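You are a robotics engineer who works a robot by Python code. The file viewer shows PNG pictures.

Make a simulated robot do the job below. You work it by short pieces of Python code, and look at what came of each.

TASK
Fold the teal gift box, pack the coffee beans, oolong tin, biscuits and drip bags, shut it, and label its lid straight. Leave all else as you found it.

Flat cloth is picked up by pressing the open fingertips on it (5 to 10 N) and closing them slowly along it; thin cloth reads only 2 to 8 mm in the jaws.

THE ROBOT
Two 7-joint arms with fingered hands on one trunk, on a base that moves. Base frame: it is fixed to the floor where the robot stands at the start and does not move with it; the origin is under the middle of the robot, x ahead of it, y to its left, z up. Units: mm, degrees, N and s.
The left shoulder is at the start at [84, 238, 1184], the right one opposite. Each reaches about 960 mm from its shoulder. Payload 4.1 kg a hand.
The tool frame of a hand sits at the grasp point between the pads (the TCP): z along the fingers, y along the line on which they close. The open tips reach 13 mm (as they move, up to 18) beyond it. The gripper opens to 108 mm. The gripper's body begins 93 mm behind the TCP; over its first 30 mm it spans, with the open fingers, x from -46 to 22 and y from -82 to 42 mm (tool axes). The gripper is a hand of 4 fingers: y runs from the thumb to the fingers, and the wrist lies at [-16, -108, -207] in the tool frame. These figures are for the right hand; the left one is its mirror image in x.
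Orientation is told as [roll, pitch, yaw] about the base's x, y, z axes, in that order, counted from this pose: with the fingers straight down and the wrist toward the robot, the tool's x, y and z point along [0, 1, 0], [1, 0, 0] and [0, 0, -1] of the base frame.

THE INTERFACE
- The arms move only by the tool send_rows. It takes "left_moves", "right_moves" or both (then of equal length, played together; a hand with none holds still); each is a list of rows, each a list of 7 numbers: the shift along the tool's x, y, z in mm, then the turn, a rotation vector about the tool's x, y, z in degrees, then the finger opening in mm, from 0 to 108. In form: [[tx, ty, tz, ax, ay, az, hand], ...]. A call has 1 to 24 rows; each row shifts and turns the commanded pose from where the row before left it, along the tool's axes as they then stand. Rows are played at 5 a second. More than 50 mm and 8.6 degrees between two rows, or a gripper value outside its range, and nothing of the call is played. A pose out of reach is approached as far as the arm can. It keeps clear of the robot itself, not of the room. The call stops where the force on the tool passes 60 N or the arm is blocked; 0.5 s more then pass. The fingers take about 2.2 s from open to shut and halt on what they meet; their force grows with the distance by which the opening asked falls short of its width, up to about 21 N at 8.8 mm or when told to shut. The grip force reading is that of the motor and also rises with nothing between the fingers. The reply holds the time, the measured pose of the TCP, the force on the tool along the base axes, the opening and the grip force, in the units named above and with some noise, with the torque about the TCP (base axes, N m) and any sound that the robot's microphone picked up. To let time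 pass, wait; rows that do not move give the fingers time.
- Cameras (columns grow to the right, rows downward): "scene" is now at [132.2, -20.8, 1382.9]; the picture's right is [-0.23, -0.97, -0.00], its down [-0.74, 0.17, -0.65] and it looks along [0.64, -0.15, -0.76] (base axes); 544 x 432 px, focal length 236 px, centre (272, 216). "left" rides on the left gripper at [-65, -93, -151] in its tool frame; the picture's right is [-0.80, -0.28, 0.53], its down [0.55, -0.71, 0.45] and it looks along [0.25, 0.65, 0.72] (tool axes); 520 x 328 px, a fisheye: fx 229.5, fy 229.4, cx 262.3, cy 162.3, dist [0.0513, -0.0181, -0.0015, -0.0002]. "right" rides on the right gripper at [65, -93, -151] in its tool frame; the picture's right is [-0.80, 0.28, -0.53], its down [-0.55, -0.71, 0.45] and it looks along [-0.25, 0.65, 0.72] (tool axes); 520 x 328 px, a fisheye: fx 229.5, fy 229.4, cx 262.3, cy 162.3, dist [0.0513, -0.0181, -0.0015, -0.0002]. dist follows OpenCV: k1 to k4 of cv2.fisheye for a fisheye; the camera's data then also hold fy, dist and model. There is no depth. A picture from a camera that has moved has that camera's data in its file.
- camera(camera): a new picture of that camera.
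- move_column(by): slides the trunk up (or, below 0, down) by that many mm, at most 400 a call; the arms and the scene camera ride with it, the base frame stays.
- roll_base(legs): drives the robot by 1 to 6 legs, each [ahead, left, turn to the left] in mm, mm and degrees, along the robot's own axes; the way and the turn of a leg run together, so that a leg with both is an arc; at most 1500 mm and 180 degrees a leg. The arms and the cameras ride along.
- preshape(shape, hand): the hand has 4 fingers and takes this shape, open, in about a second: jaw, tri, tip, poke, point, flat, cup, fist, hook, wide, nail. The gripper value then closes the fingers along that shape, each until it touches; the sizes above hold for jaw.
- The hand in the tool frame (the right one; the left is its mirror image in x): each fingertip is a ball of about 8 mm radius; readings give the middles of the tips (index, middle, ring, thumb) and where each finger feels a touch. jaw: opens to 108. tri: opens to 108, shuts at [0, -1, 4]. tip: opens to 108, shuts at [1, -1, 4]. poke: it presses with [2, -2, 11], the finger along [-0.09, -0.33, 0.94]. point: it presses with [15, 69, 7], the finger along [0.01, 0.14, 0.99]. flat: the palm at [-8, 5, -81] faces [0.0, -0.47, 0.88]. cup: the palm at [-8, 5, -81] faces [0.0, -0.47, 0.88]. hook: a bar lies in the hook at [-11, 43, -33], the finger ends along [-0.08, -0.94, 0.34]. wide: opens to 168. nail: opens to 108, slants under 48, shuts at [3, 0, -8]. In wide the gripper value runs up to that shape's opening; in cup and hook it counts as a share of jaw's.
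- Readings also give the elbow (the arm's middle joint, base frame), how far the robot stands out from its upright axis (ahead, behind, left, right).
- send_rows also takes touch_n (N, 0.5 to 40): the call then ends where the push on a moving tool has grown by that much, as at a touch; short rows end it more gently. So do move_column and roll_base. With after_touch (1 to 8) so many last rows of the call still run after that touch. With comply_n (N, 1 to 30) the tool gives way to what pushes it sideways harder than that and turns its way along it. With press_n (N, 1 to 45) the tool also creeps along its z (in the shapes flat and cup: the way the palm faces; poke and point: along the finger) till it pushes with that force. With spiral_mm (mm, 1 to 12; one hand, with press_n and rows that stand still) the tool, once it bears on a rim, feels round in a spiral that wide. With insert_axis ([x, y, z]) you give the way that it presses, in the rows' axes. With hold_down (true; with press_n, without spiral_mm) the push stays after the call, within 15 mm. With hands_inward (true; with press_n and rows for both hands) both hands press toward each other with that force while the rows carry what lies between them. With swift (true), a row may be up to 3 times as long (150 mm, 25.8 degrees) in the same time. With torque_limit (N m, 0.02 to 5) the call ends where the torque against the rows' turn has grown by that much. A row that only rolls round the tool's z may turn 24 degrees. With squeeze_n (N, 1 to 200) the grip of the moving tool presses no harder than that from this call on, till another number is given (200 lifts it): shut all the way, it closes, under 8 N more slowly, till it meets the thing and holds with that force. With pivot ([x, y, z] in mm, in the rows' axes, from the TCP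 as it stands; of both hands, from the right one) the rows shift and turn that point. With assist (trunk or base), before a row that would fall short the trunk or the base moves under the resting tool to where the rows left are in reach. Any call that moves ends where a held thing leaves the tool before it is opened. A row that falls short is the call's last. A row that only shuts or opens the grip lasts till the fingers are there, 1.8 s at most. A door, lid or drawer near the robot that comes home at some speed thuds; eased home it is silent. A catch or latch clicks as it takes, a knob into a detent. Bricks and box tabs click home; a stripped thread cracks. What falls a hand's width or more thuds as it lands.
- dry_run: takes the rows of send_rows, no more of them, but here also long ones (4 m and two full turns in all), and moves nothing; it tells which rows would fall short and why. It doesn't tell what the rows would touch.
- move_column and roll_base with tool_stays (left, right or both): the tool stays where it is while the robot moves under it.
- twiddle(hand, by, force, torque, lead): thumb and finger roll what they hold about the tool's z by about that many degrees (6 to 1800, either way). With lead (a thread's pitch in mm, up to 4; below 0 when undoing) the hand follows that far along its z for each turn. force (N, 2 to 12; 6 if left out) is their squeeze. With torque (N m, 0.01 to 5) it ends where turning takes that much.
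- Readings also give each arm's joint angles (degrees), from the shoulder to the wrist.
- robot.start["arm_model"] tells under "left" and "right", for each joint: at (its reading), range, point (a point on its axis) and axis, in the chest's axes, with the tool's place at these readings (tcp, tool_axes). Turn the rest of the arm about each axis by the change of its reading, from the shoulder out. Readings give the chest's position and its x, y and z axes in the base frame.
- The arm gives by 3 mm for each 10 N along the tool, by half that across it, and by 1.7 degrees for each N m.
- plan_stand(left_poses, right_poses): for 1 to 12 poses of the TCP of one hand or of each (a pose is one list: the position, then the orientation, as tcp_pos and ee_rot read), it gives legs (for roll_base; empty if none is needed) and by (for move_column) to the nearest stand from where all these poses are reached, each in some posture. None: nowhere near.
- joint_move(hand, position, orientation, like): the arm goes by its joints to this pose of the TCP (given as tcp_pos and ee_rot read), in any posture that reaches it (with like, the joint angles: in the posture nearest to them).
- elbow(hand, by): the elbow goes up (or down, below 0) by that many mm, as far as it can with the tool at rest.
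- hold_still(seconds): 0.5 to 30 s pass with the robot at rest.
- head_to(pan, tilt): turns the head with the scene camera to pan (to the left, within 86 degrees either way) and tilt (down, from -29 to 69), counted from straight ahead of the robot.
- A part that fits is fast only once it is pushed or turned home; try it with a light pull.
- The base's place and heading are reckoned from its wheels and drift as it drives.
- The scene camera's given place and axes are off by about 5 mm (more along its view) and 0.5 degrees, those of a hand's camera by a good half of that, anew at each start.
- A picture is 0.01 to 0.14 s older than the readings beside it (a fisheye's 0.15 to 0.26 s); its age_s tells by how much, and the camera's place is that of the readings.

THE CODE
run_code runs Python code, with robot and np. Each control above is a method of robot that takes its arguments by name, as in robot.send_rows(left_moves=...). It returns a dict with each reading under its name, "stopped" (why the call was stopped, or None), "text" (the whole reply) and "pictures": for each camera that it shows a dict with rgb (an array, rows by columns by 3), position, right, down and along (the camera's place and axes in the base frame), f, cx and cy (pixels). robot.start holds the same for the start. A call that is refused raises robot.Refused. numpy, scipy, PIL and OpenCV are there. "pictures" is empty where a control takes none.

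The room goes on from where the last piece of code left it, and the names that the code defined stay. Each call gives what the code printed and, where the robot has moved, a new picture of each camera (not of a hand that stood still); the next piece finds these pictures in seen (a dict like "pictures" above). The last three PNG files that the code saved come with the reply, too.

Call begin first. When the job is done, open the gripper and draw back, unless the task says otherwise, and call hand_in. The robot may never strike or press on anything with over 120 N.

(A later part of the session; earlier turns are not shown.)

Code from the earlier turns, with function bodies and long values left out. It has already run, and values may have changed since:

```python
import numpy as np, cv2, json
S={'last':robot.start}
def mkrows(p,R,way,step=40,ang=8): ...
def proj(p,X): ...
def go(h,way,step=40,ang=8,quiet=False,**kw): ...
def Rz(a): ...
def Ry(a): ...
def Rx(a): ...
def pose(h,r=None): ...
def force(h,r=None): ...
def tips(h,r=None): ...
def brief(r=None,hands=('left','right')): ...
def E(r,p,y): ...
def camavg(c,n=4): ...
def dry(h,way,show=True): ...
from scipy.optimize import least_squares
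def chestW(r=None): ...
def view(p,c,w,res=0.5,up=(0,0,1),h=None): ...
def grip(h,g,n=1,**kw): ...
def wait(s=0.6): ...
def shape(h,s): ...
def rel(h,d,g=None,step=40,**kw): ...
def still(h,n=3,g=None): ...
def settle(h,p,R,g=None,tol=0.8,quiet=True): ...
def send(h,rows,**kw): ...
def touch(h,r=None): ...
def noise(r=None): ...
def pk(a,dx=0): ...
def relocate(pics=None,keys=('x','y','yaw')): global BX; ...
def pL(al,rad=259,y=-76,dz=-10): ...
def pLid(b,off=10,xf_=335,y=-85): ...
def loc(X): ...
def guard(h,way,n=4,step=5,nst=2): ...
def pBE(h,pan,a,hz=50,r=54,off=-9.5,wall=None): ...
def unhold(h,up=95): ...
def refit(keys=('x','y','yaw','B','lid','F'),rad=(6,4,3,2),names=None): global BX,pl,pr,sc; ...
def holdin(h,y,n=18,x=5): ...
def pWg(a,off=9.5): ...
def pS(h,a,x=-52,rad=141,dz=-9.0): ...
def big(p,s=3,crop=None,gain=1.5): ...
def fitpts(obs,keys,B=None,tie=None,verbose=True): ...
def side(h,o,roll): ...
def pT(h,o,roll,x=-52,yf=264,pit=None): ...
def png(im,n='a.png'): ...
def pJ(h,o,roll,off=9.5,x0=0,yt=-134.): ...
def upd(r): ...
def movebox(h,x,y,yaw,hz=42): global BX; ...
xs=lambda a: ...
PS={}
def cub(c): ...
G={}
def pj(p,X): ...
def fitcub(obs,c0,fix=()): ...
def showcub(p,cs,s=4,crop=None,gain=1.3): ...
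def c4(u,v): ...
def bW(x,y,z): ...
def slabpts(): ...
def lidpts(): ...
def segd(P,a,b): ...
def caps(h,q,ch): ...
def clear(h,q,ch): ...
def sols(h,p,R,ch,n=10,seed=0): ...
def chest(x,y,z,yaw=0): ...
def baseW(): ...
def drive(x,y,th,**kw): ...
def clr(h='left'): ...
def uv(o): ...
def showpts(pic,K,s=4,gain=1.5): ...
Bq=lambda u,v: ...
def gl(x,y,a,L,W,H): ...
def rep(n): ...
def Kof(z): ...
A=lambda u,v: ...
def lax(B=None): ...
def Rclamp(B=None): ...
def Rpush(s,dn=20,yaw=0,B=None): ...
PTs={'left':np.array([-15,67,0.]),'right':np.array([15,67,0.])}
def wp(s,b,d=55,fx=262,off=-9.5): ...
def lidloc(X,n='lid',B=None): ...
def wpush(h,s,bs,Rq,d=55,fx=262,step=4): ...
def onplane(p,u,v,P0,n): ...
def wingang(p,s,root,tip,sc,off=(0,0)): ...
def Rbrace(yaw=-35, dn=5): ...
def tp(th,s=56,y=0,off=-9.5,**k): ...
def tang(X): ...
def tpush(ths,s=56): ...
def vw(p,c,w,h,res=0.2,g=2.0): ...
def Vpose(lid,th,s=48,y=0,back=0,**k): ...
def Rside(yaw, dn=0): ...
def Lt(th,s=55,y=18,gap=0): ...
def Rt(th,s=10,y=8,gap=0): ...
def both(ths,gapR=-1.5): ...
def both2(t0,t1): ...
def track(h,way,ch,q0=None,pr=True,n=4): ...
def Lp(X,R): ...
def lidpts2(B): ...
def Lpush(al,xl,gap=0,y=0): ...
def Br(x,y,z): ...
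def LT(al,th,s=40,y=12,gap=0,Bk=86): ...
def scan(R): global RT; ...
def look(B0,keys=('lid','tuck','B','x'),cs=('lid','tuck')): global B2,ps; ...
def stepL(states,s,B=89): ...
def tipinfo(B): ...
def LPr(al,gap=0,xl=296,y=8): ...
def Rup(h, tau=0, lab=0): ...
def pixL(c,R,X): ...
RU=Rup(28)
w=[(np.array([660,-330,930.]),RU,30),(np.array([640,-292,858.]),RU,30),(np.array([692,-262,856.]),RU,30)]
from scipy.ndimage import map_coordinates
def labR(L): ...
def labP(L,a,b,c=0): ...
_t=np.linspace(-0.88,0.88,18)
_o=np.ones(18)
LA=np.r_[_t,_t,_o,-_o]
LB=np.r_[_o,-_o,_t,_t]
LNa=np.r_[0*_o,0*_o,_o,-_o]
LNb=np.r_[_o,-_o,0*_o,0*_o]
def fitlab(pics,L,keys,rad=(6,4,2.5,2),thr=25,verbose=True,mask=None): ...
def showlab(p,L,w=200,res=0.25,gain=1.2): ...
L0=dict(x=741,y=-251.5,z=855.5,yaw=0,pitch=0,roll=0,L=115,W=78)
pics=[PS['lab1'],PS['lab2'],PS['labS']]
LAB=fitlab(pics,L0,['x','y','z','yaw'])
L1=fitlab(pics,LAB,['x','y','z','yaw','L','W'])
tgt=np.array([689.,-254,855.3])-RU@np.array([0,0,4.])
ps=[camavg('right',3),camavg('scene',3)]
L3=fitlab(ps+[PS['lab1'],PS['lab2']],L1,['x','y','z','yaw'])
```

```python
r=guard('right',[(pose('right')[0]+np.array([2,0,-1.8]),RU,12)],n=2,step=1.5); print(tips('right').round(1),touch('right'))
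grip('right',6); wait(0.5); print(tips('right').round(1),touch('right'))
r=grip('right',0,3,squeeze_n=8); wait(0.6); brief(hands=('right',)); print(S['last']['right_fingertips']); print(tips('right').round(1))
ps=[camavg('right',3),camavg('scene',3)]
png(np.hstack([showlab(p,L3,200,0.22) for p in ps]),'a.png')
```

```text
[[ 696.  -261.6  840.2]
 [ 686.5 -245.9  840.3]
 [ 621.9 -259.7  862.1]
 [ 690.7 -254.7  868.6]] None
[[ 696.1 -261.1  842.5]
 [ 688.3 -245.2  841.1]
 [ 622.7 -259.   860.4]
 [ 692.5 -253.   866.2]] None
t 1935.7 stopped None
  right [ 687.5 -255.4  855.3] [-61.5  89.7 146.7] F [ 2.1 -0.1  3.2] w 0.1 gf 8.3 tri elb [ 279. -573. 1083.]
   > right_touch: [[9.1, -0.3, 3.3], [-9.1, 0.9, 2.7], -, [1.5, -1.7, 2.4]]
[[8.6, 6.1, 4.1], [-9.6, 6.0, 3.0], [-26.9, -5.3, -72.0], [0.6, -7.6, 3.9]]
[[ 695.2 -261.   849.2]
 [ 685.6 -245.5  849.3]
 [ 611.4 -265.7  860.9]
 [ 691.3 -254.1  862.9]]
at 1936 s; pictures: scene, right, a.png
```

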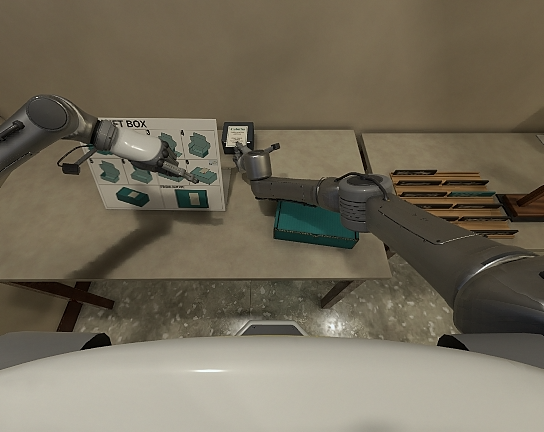

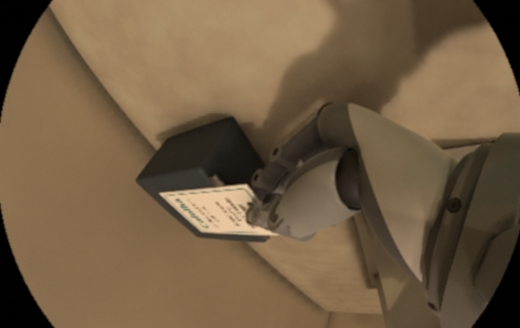

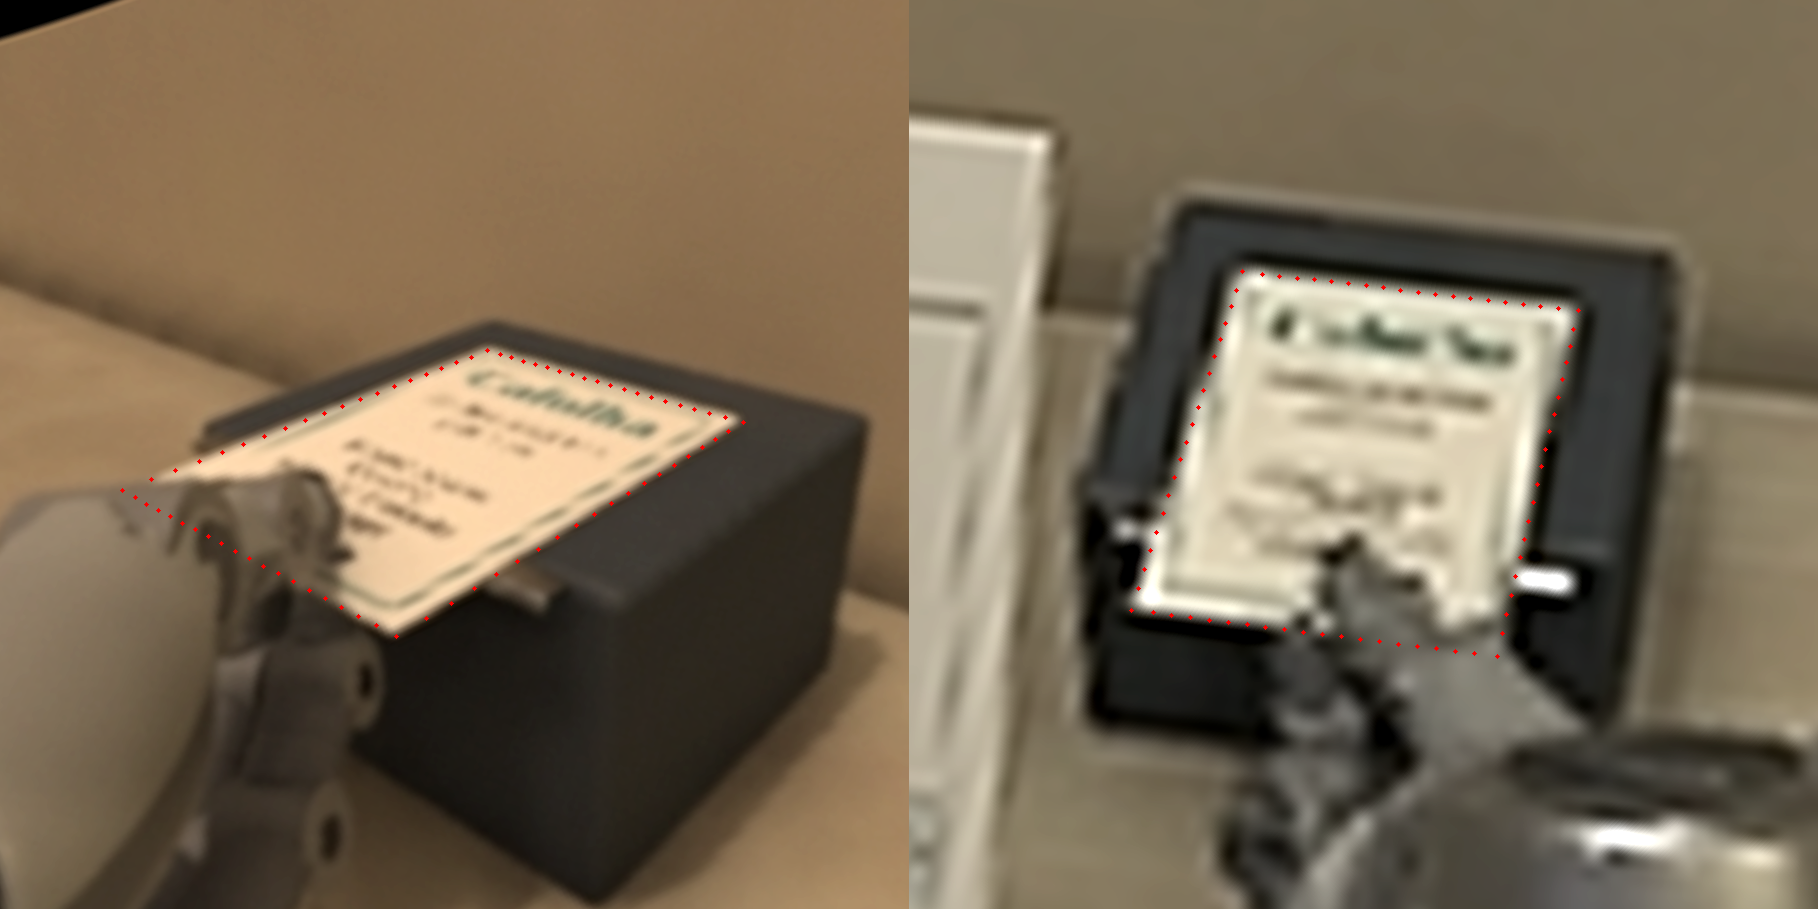

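```python
rel('right',[0,0,1.0],quiet=True); wait(0.5); print(force('right').round(1))
for i in range(4):
    r=rel('right',[-2.5,0,0.4],quiet=True,step=1.25); noise(r); wait(0.5); print(pose('right')[0].round(1),force('right').round(1),touch('right'),r['stopped'])
    if np.linalg.norm(force('right'))>7: break
ps=[camavg('right',3),camavg('scene',3)]
png(np.hstack([showlab(p,L3,200,0.22) for p in ps]),'a.png')
```

```text
[1.7 1.9 2.3]
[ 687.1 -255.4  855.5] [3.6 2.  2.6] right_touch: [[9.7, -0.1, 4.5], [-10.6, 0.1, 2.1], -, [0.9, -0.7, 2.7]] None
[ 684.5 -255.8  855.6] [3.9 0.  0.9] right_touch: [[9.0, -0.4, 3.2], [-9.0, 0.0, 4.8], -, [0.9, -1.2, 2.8]] None
[ 680.7 -255.9  855.1] [2.8 1.1 2.9] right_touch: [[9.7, 0.2, 3.9], [-5.8, 0.4, 7.0], -, [1.3, -1.3, 2.9]] None
[ 678.1 -256.2  856.3] [-0.1  0.3  0.3] None None
at 1943 s; pictures: scene, right, a.png
```

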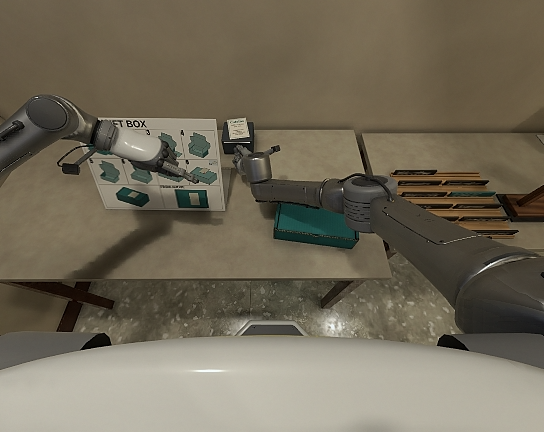

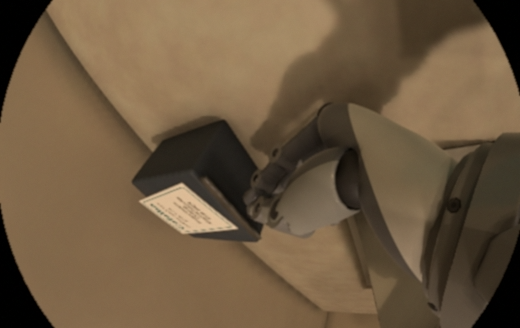

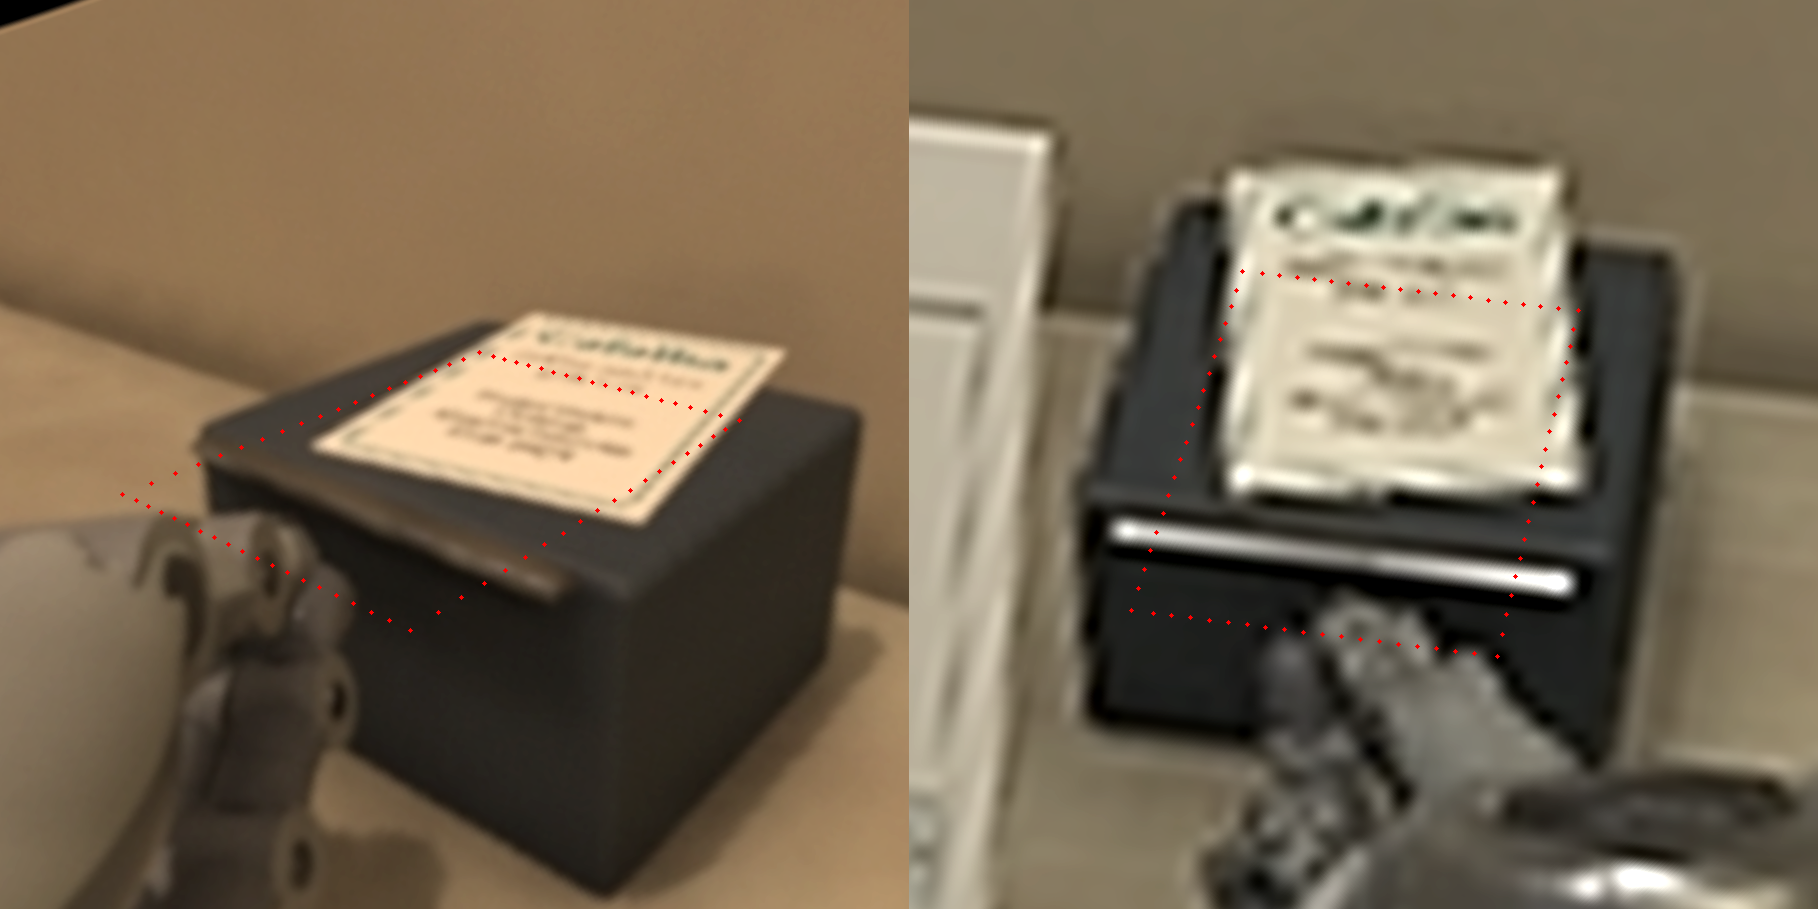

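```python
PS['lb3']=ps[0]; PS['lb3S']=ps[1]
grip('right',14)
go('right',[(np.array([655,-275,858.]),RU,14),(np.array([690,-330,900.]),RU,14)],step=12,quiet=True); wait(0.8); clr('right'); PS['lb4']=camavg('right',4)
go('right',[(np.array([735,-385,900.]),Rup(45),14)],step=12,ang=4,quiet=True); wait(0.8); clr('right'); PS['lb5']=camavg('right',4)
pics=[PS['lb3'],PS['lb4'],PS['lb5'],PS['lb3S']]
L5=fitlab(pics,{**L1,'x':785,'y':-254,'z':853,'yaw':9},['x','y','z','yaw'],rad=(8,6,4,2.5,2))
L5=fitlab(pics,L5,['x','y','z','yaw'])
png(np.hstack([showlab(p,L5,200,0.33,1.6) for p in pics[:3]]),'a.png'); print(G['disp'])
```

```text
clear card/lid/wall [107.  71. 254.] q [56.8, 19.6, -84.6, 66.5, 5.5, -31.3, -101.7] elbow [ 295. -663. 1110.]
   clear card/lid/wall [200. 116. 188.] q [65.7, 25.0, -100.3, 54.2, 20.1, 0.9, -110.7] elbow [ 322. -685. 1166.]
{'x': 785.94, 'y': -246.95, 'z': 853.31, 'yaw': 10.43, 'pitch': 0, 'roll': 0, 'L': 116.72, 'W': 78.32} n [71, 47, 40, 72] med 0.28
{'x': 785.94, 'y': -246.95, 'z': 853.31, 'yaw': 10.43, 'pitch': 0, 'roll': 0, 'L': 116.72, 'W': 78.32} n [71, 47, 40, 72] med 0.28
[ 772.01 -252.84   -0.49  107.75  116.87   70.5 ]
at 1950 s; pictures: scene, right, a.png
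```

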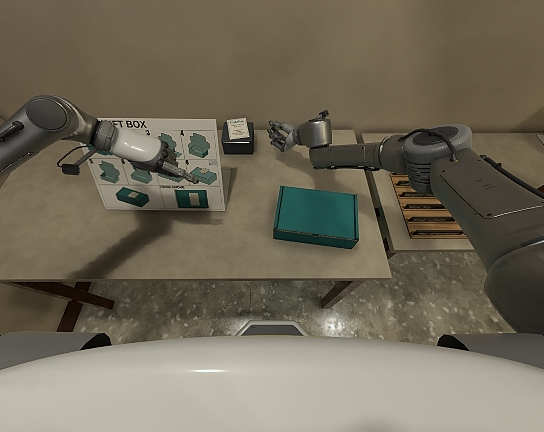

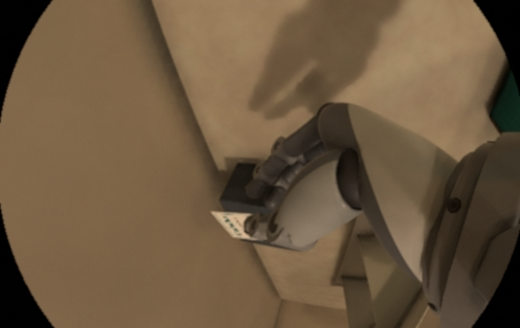

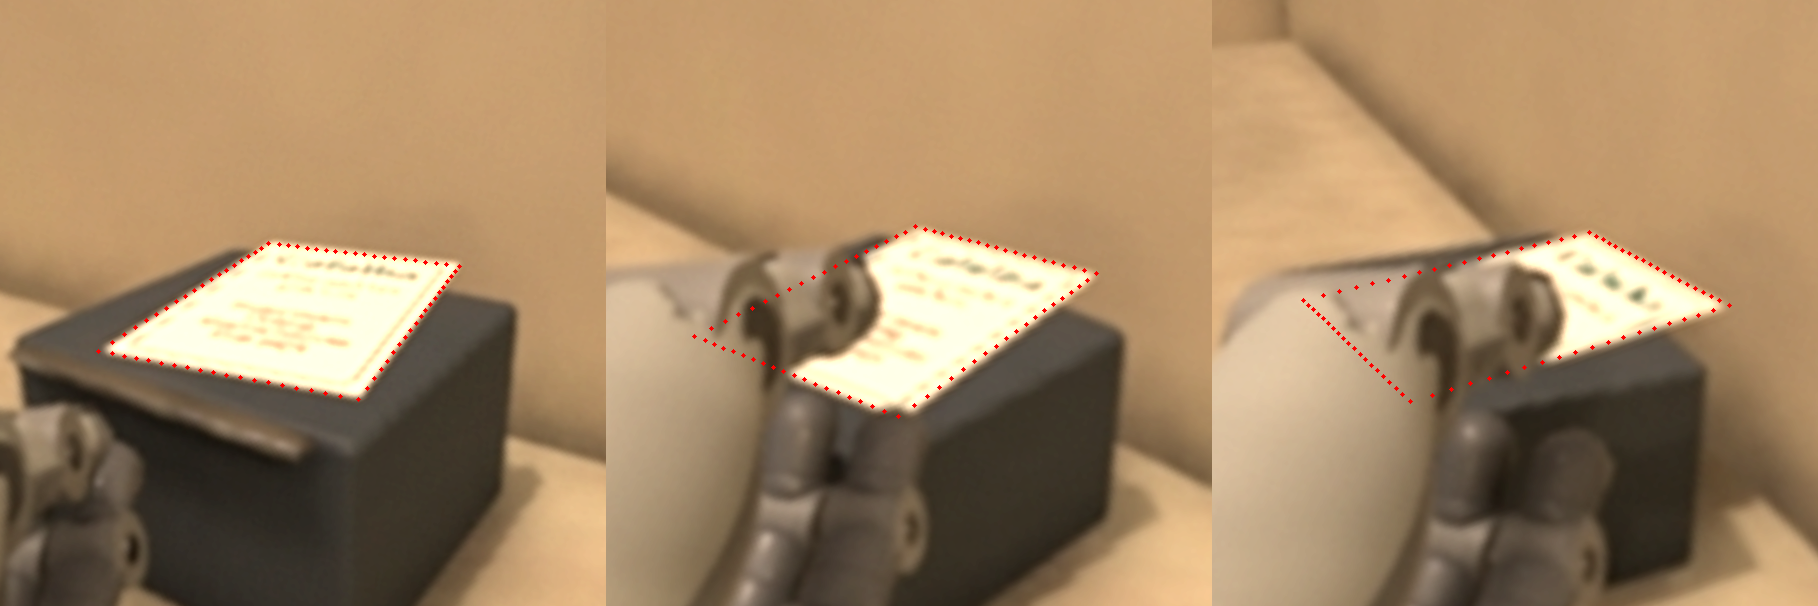

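```python
def Rp_(X,R): return (np.array(X,float)-R@PTs['right'],R,108)
RD=Rz(25)@E(0,-27,0); print(RD.round(2))
wa=[(np.array([660,-400,930.]),Rup(35),14),(np.array([540,-440,1020.]),Rup(28,35),14),(np.array([540,-450,1030.]),E(0,0,85),14),(np.array([560,-420,1010.]),RD,14)]
wd=[Rp_([740,-290,930],RD),Rp_([786,-247,862],RD),Rp_([729,-257,862],RD)]
c0,Rc=chestW(); print(c0)
dry('right',wa); q=track('right',wa,(c0,Rc)); track('right',wd,(c0-[0,0,90],Rc),q0=q)
```

```text
[[-0.42  0.81  0.41]
 [ 0.91  0.38  0.19]
 [ 0.    0.45 -0.89]]
[-108.8  -377.62 1303.  ]
every row is in reach
right fingertips at the last pose, as now bent (base frame): [[672.0, -211.0, 1011.0], [685.0, -225.0, 1012.0], [660.0, -271.0, 1058.0], [658.0, -237.0, 999.0]]
   right [ 660. -400.  930.] q [  58.   35.  -88.   83.    6.  -26. -103.] err 0.0 clr [182.  81. 213.] elb [ 289. -761. 1150.]
   right [ 540. -440. 1020.] q [  86.   52. -100.  116.   69.  -40. -110.] err 0.0 clr [190. 102. 302.] elb [ 306. -806. 1352.]
   right [ 540. -450. 1030.] q [ 85.  49. -89.  95. 115. -41. -36.] err 0.0 clr [218. 215. 280.] elb [ 317. -788. 1349.]
   right [ 560. -420. 1010.] q [ 39.  35. -55. 111.   3. -54.  57.] err 0.0 clr [215. 161. 304.] elb [ 213. -791. 1070.]
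   right [ 692. -329.  900.] q [ 53.  18. -57.  75.   6. -40.  55.] err 0.0 clr [ 88.  62. 209.] elb [ 288. -663. 1008.]
   right [ 738. -286.  832.] q [ 57.   4. -56.  42.   0. -22.  57.] err 0.0 clr [ 50.  52. 163.] elb [ 290. -561. 1011.]
   right [ 681. -296.  832.] q [ 48.  10. -56.  64.  -4. -34.  58.] err 0.0 clr [ 45.  24. 177.] elb [ 265. -617.  973.]
at 1950 s; pictures: scene
```

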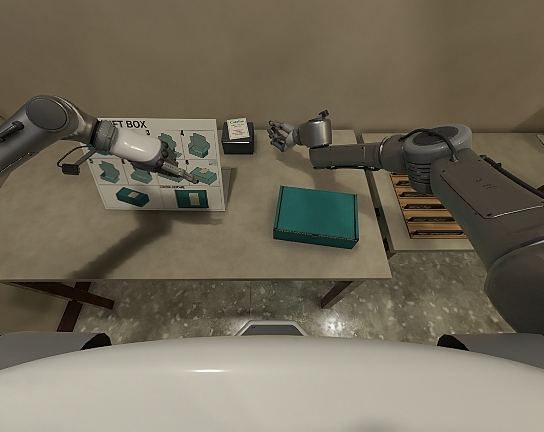

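```python
RD=Rz(25)@E(0,-23,0); wa[-1]=(wa[-1][0],RD,14)
go('right',wa,step=20,ang=6,quiet=True,squeeze_n=200); brief(hands=('right',)); clr('right')
shape('right','point')
upd(robot.move_column(by=-70)); brief(); clr('left'); clr('right')
wd=[Rp_([740,-290,930],RD),Rp_([786,-247,885],RD)]
dry('right',wd+[Rp_([786,-247,860],RD),Rp_([729,-257,860],RD)])
go('right',wd,step=15,quiet=True); settle('right',*wd[1][:2]); clr('right'); print(tips('right').round(0))
ps=[camavg('right',3),camavg('scene',3)]
L6=fitlab(ps+[PS['lb3'],PS['lb4']],L5,['x','y','z','yaw'])
png(np.hstack([showlab(p,L6,220,0.25) for p in ps]),'a.png')
```

```text
t 1960.3 stopped None
  right [ 557.6 -421.3 1006.4] [  0.2 -23.4  24.5] F [-0.2 -0.6  0.4] w 12.6 gf 0.2 tri elb [ 248. -816. 1134.]
   clear card/lid/wall [214. 198. 340.] q [49.4, 42.3, -68.3, 111.7, 5.1, -54.8, 70.9] elbow [ 250. -815. 1135.]
t 1963.3 stopped None
  left [ 417.5 -125.4  941.8] [  15.3  -11.6 -101.3] F [-0.3  0.5 -0.1] w 103.6 gf 0.1 point elb [ 105.  194. 1108.]
  right [ 558.9 -421.6  938.9] [  0.2 -23.5  24.3] F [ 0.3 -0.1  0.4] w 0.0 gf 0.1 point elb [ 249. -817. 1066.]
   clear card/lid/wall [122. 323. 422.] q [25.1, 67.5, -23.7, 118.0, 109.1, -63.0, -67.2] elbow [ 106.  198. 1109.]
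   clear card/lid/wall [201. 130. 341.] q [49.9, 42.6, -68.9, 111.7, 5.1, -54.6, 71.5] elbow [ 250. -815. 1069.]
every row is in reach
right fingertips at the last pose, as now bent (base frame): [[780.0, -20.0, 859.0], [729.0, -102.0, 885.0], [736.0, -118.0, 891.0], [751.0, -52.0, 872.0]]
   clear card/lid/wall [ 37. 105. 162.] q [62.8, 8.3, -70.9, 46.5, 11.2, -25.9, 64.3] elbow [ 312. -579. 1064.]
[[ 786. -247.  887.]
 [ 712. -310.  912.]
 [ 715. -326.  918.]
 [ 748. -268.  899.]]
{'x': 785.42, 'y': -248.28, 'z': 854.24, 'yaw': 10.96, 'pitch': 0, 'roll': 0, 'L': 116.72, 'W': 78.32} n [43, 42, 70, 49] med 0.37
at 1969 s; pictures: scene, right, left, a.png
```

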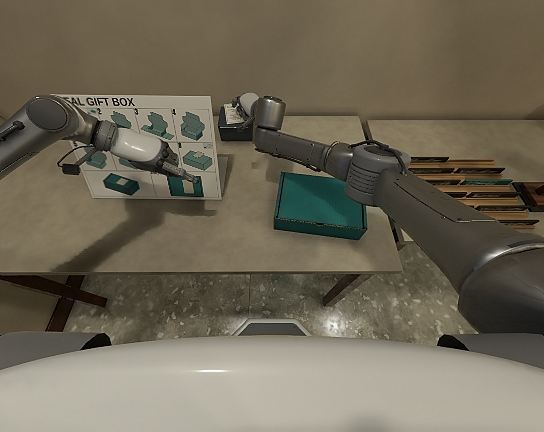

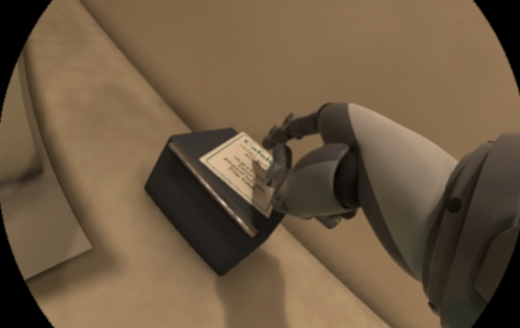

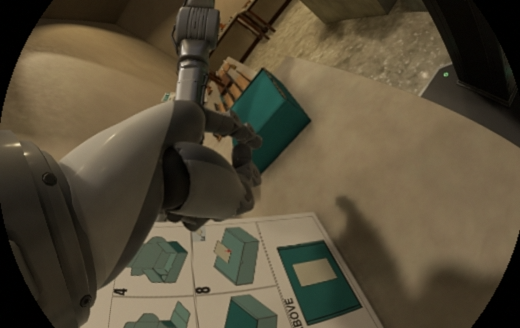

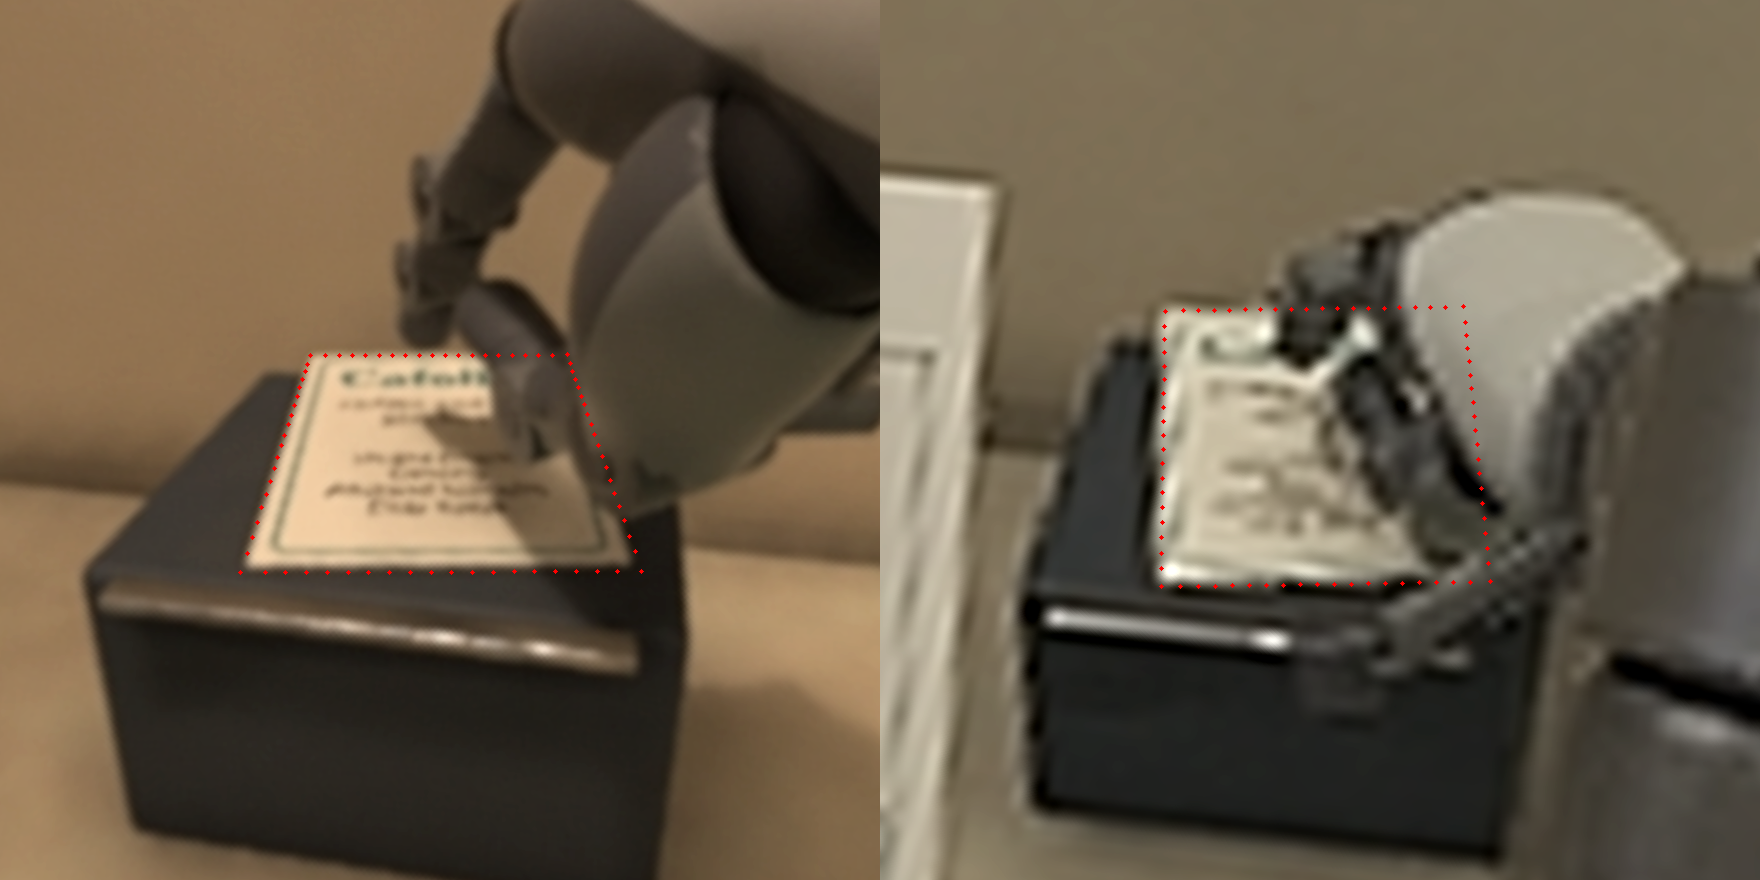

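```python
r=guard('right',[Rp_([786,-247,868],RD)],n=2,step=6)
r=guard('right',[Rp_([786,-247,856],RD)],n=1.5,step=1,nst=0); wait(0.5); print(tips('right')[0].round(1),force('right').round(1),touch('right'))
def dragR(d,n=1.5,step=2.5):
    p,R=pose('right'); ax=[float(v) for v in R.T@np.array([0,0,-1.])]
    rows=still('right',3)+mkrows(p,R,[(p+np.array(d,float),R,108)],step=step)+still('right',2)
    r=send('right',rows,press_n=n,insert_axis=ax); noise(r); print(r['stopped'],tips('right')[0].round(1),force('right').round(1),touch('right')); return r
dragR([-15,-1,0])
ps=[camavg('right',3),camavg('scene',3)]
L7=fitlab(ps,{**L6,'x':L6['x']-14,'z':853},['x','y','yaw'],rad=(8,6,4,2.5,2))
png(np.hstack([showlab(p,L7,220,0.25) for p in ps]),'a.png')
```

```text
STOP stopped in row 9 (right hand): the force on the tool changed by as much as was asked; the commanded pose now lies on the row's line, as far along as the tool got
[ 784.9 -247.6  860.5] [0.7 0.7 1.1] right_touch: [[15.4, 65.2, 4.6], -, -, -]
None [ 771.8 -246.8  862.1] [ 0.7 -0.2  1.6] right_touch: [[15.5, 64.8, 5.9], -, -, -]
{'x': 790.18, 'y': -247.41, 'z': 853, 'yaw': 11.08, 'pitch': 0, 'roll': 0, 'L': 116.72, 'W': 78.32} n [38, 48] med 0.39
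at 1977 s; pictures: scene, right, a.png
```

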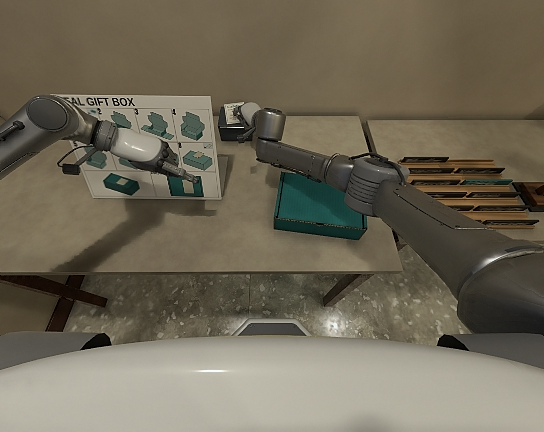

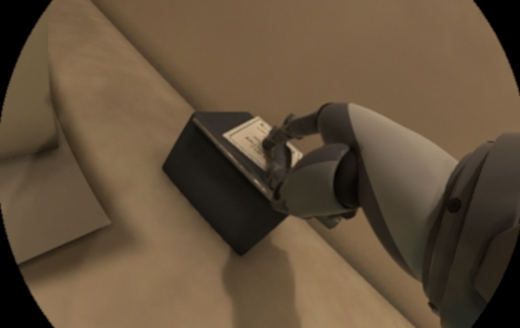

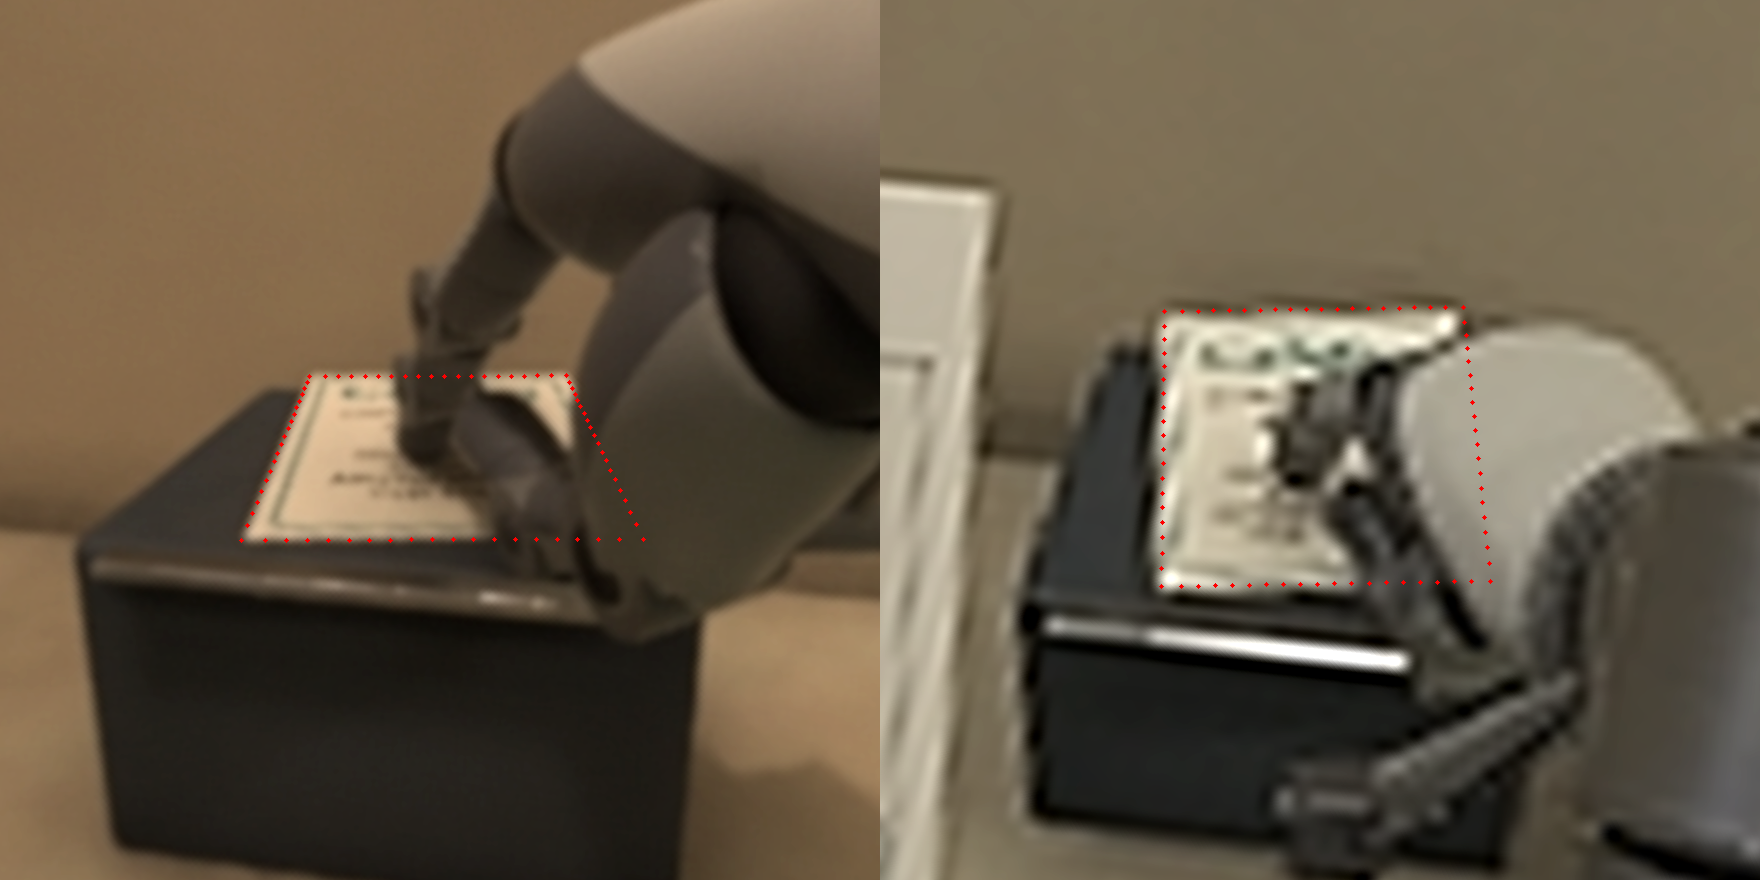

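```python
rel('right',[0,0,10],quiet=True,step=5)
go('right',[Rp_([795,-297,871],RD)],step=10,quiet=True); settle('right',*Rp_([795,-297,868],RD)[:2])
r=guard('right',[Rp_([795,-297,854],RD)],n=1.5,step=1,nst=0); wait(0.5); print(tips('right')[0].round(1),force('right').round(1),touch('right'))
ps0=[camavg('right',3),camavg('scene',3)]; L7=fitlab(ps0,{**L6,'z':853.3},['x','y','yaw'],rad=(6,4,2.5,2))
dragR([-2,14,0],n=1.5,step=1.5)
ps=[camavg('right',3),camavg('scene',3)]
L8=fitlab(ps,L7,['x','y','yaw'],rad=(8,6,4,2.5,2))
png(np.hstack([showlab(p,L7,220,0.25) for p in ps]),'a.png')
```

```text
STOP stopped in row 11 (right hand): the force on the tool changed by as much as was asked; the commanded pose now lies on the row's line, as far along as the tool got
[ 794.8 -296.5  861.5] [0.9 0.5 0.9] right_touch: [[14.2, 65.4, 5.3], -, -, -]
{'x': 791.77, 'y': -245.8, 'z': 853.3, 'yaw': 10.96, 'pitch': 0, 'roll': 0, 'L': 116.72, 'W': 78.32} n [71, 71] med 0.29
None [ 792.1 -281.2  861.6] [-0.8 -0.4  0.7] right_touch: [[14.8, 66.5, 6.5], -, -, -]
{'x': 789.37, 'y': -245.58, 'z': 853.3, 'yaw': 11.02, 'pitch': 0, 'roll': 0, 'L': 116.72, 'W': 78.32} n [52, 67] med 0.23
at 1988 s; pictures: scene, right, a.png
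```

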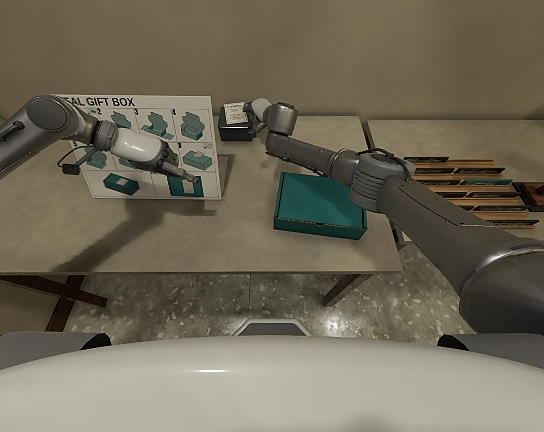

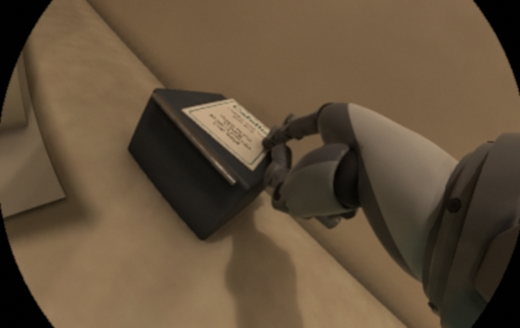

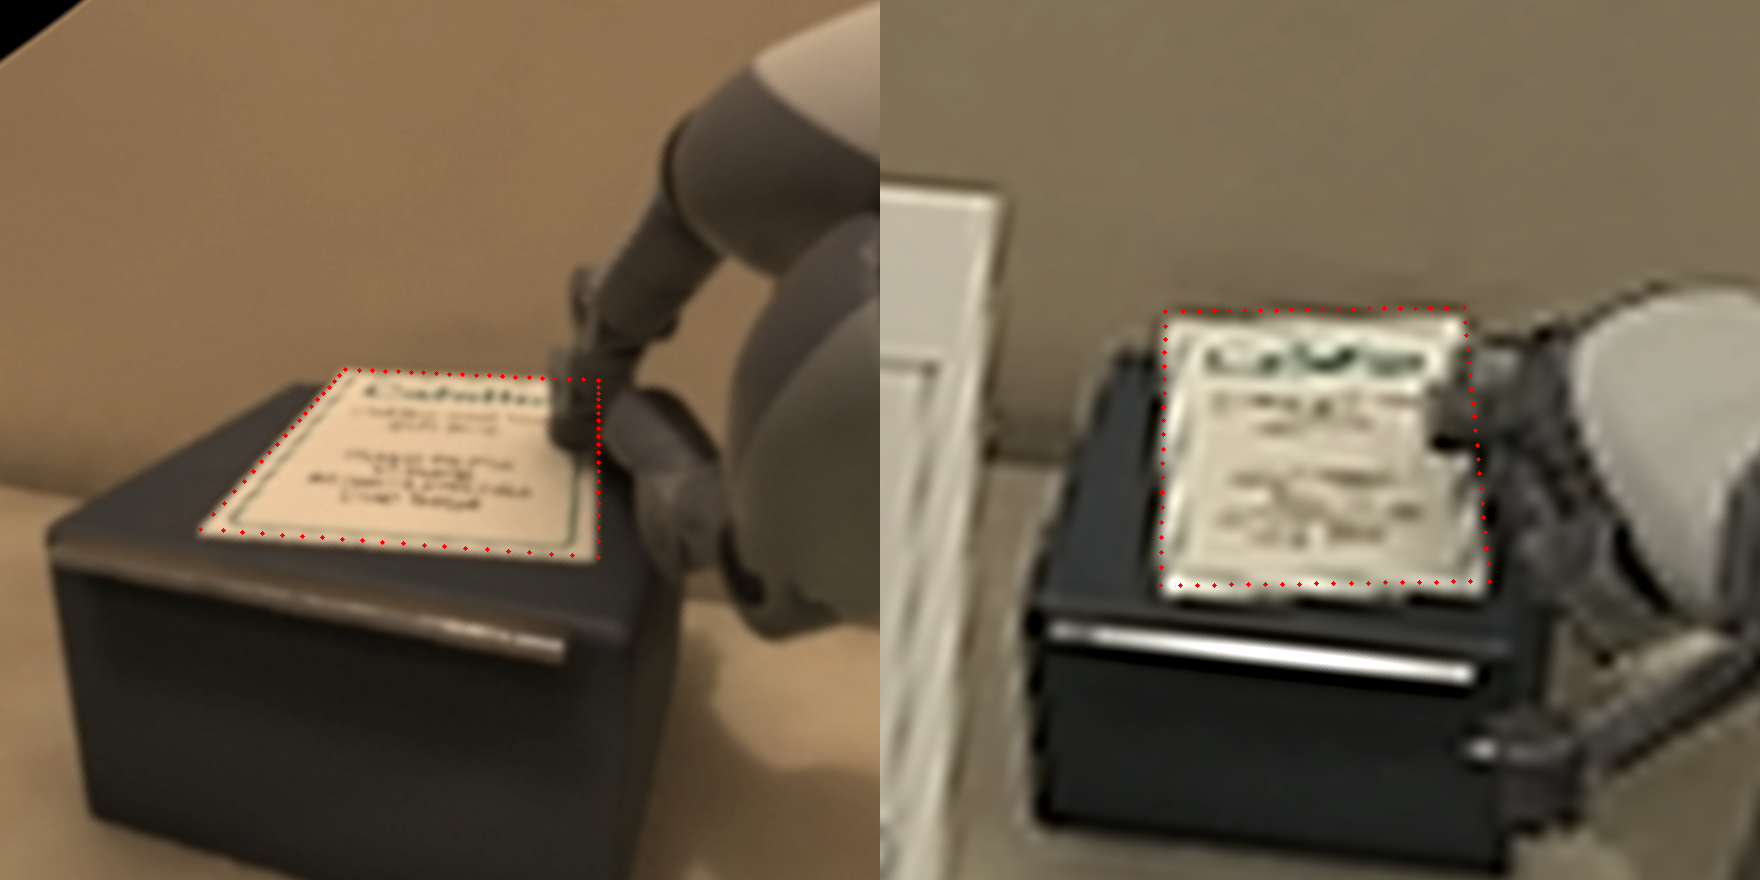

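```python
rel('right',[0,0,25],quiet=True,step=8)
p,R=pose('left'); w=[(p+np.array([-50,0,170]),R,108)]; dry('left',w); go('left',w,step=25,quiet=True); clr('left')
RD2=Rz(42)@E(0,-10,0)
w=[Rp_([690,-330,950],RD2)]; dry('right',w); go('right',w,step=20,ang=5,quiet=True); clr('right')
x0,y0,t0=baseW(); drive(x0+120,y0,t0); clr('left'); clr('right')
relocate(); print(baseW())
ps=[camavg('right',3),camavg('scene',3)]
L8=fitlab(ps,{**L7,'x':789},['x','y','yaw'],rad=(8,6,4,2.5,2))
png(np.hstack([showlab(p,L8,220,0.25) for p in ps]),'a.png')
```

```text
every row is in reach
left fingertips at the last pose, as now bent (base frame): [[389.0, -72.0, 1121.0], [387.0, 16.0, 1171.0], [401.0, 22.0, 1180.0], [381.0, -34.0, 1143.0]]
   clear card/lid/wall [252. 427. 474.] q [29.8, 81.2, -8.6, 129.0, 125.3, -65.9, -53.8] elbow [  87.  227. 1208.]
every row is in reach
right fingertips at the last pose, as now bent (base frame): [[766.0, -103.0, 949.0], [745.0, -189.0, 995.0], [757.0, -200.0, 1002.0], [750.0, -138.0, 972.0]]
   clear card/lid/wall [157. 178. 219.] q [73.2, 37.9, -82.8, 87.1, 50.9, -33.1, 41.8] elbow [ 330. -747. 1183.]
None [   3.2 -378.8   -0.4]
   clear card/lid/wall [163. 438. 356.] q [29.6, 81.2, -8.5, 128.8, 125.5, -66.1, -54.1] elbow [ 204.  229. 1207.]
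   clear card/lid/wall [165. 227. 102.] q [73.3, 38.0, -82.8, 87.4, 51.1, -33.2, 41.8] elbow [ 448. -745. 1182.]
coarse {'x': 400.1, 'y': -523.3, 'yaw': -9.1}
{'x': 398.5, 'y': -521.1, 'yaw': -9.0} n 613 med 0.67
frame {'th': 17.054231468031155, 'o': array([8.47, 8.42, 0.  ])}
(np.float64(4.596903717480343), np.float64(-382.70057257302), 0.04576853196884656)
{'x': 787.39, 'y': -243.8, 'z': 853.3, 'yaw': 11.38, 'pitch': 0, 'roll': 0, 'L': 116.72, 'W': 78.32} n [72, 72] med 0.17
at 1996 s; pictures: scene, right, left, a.png
```

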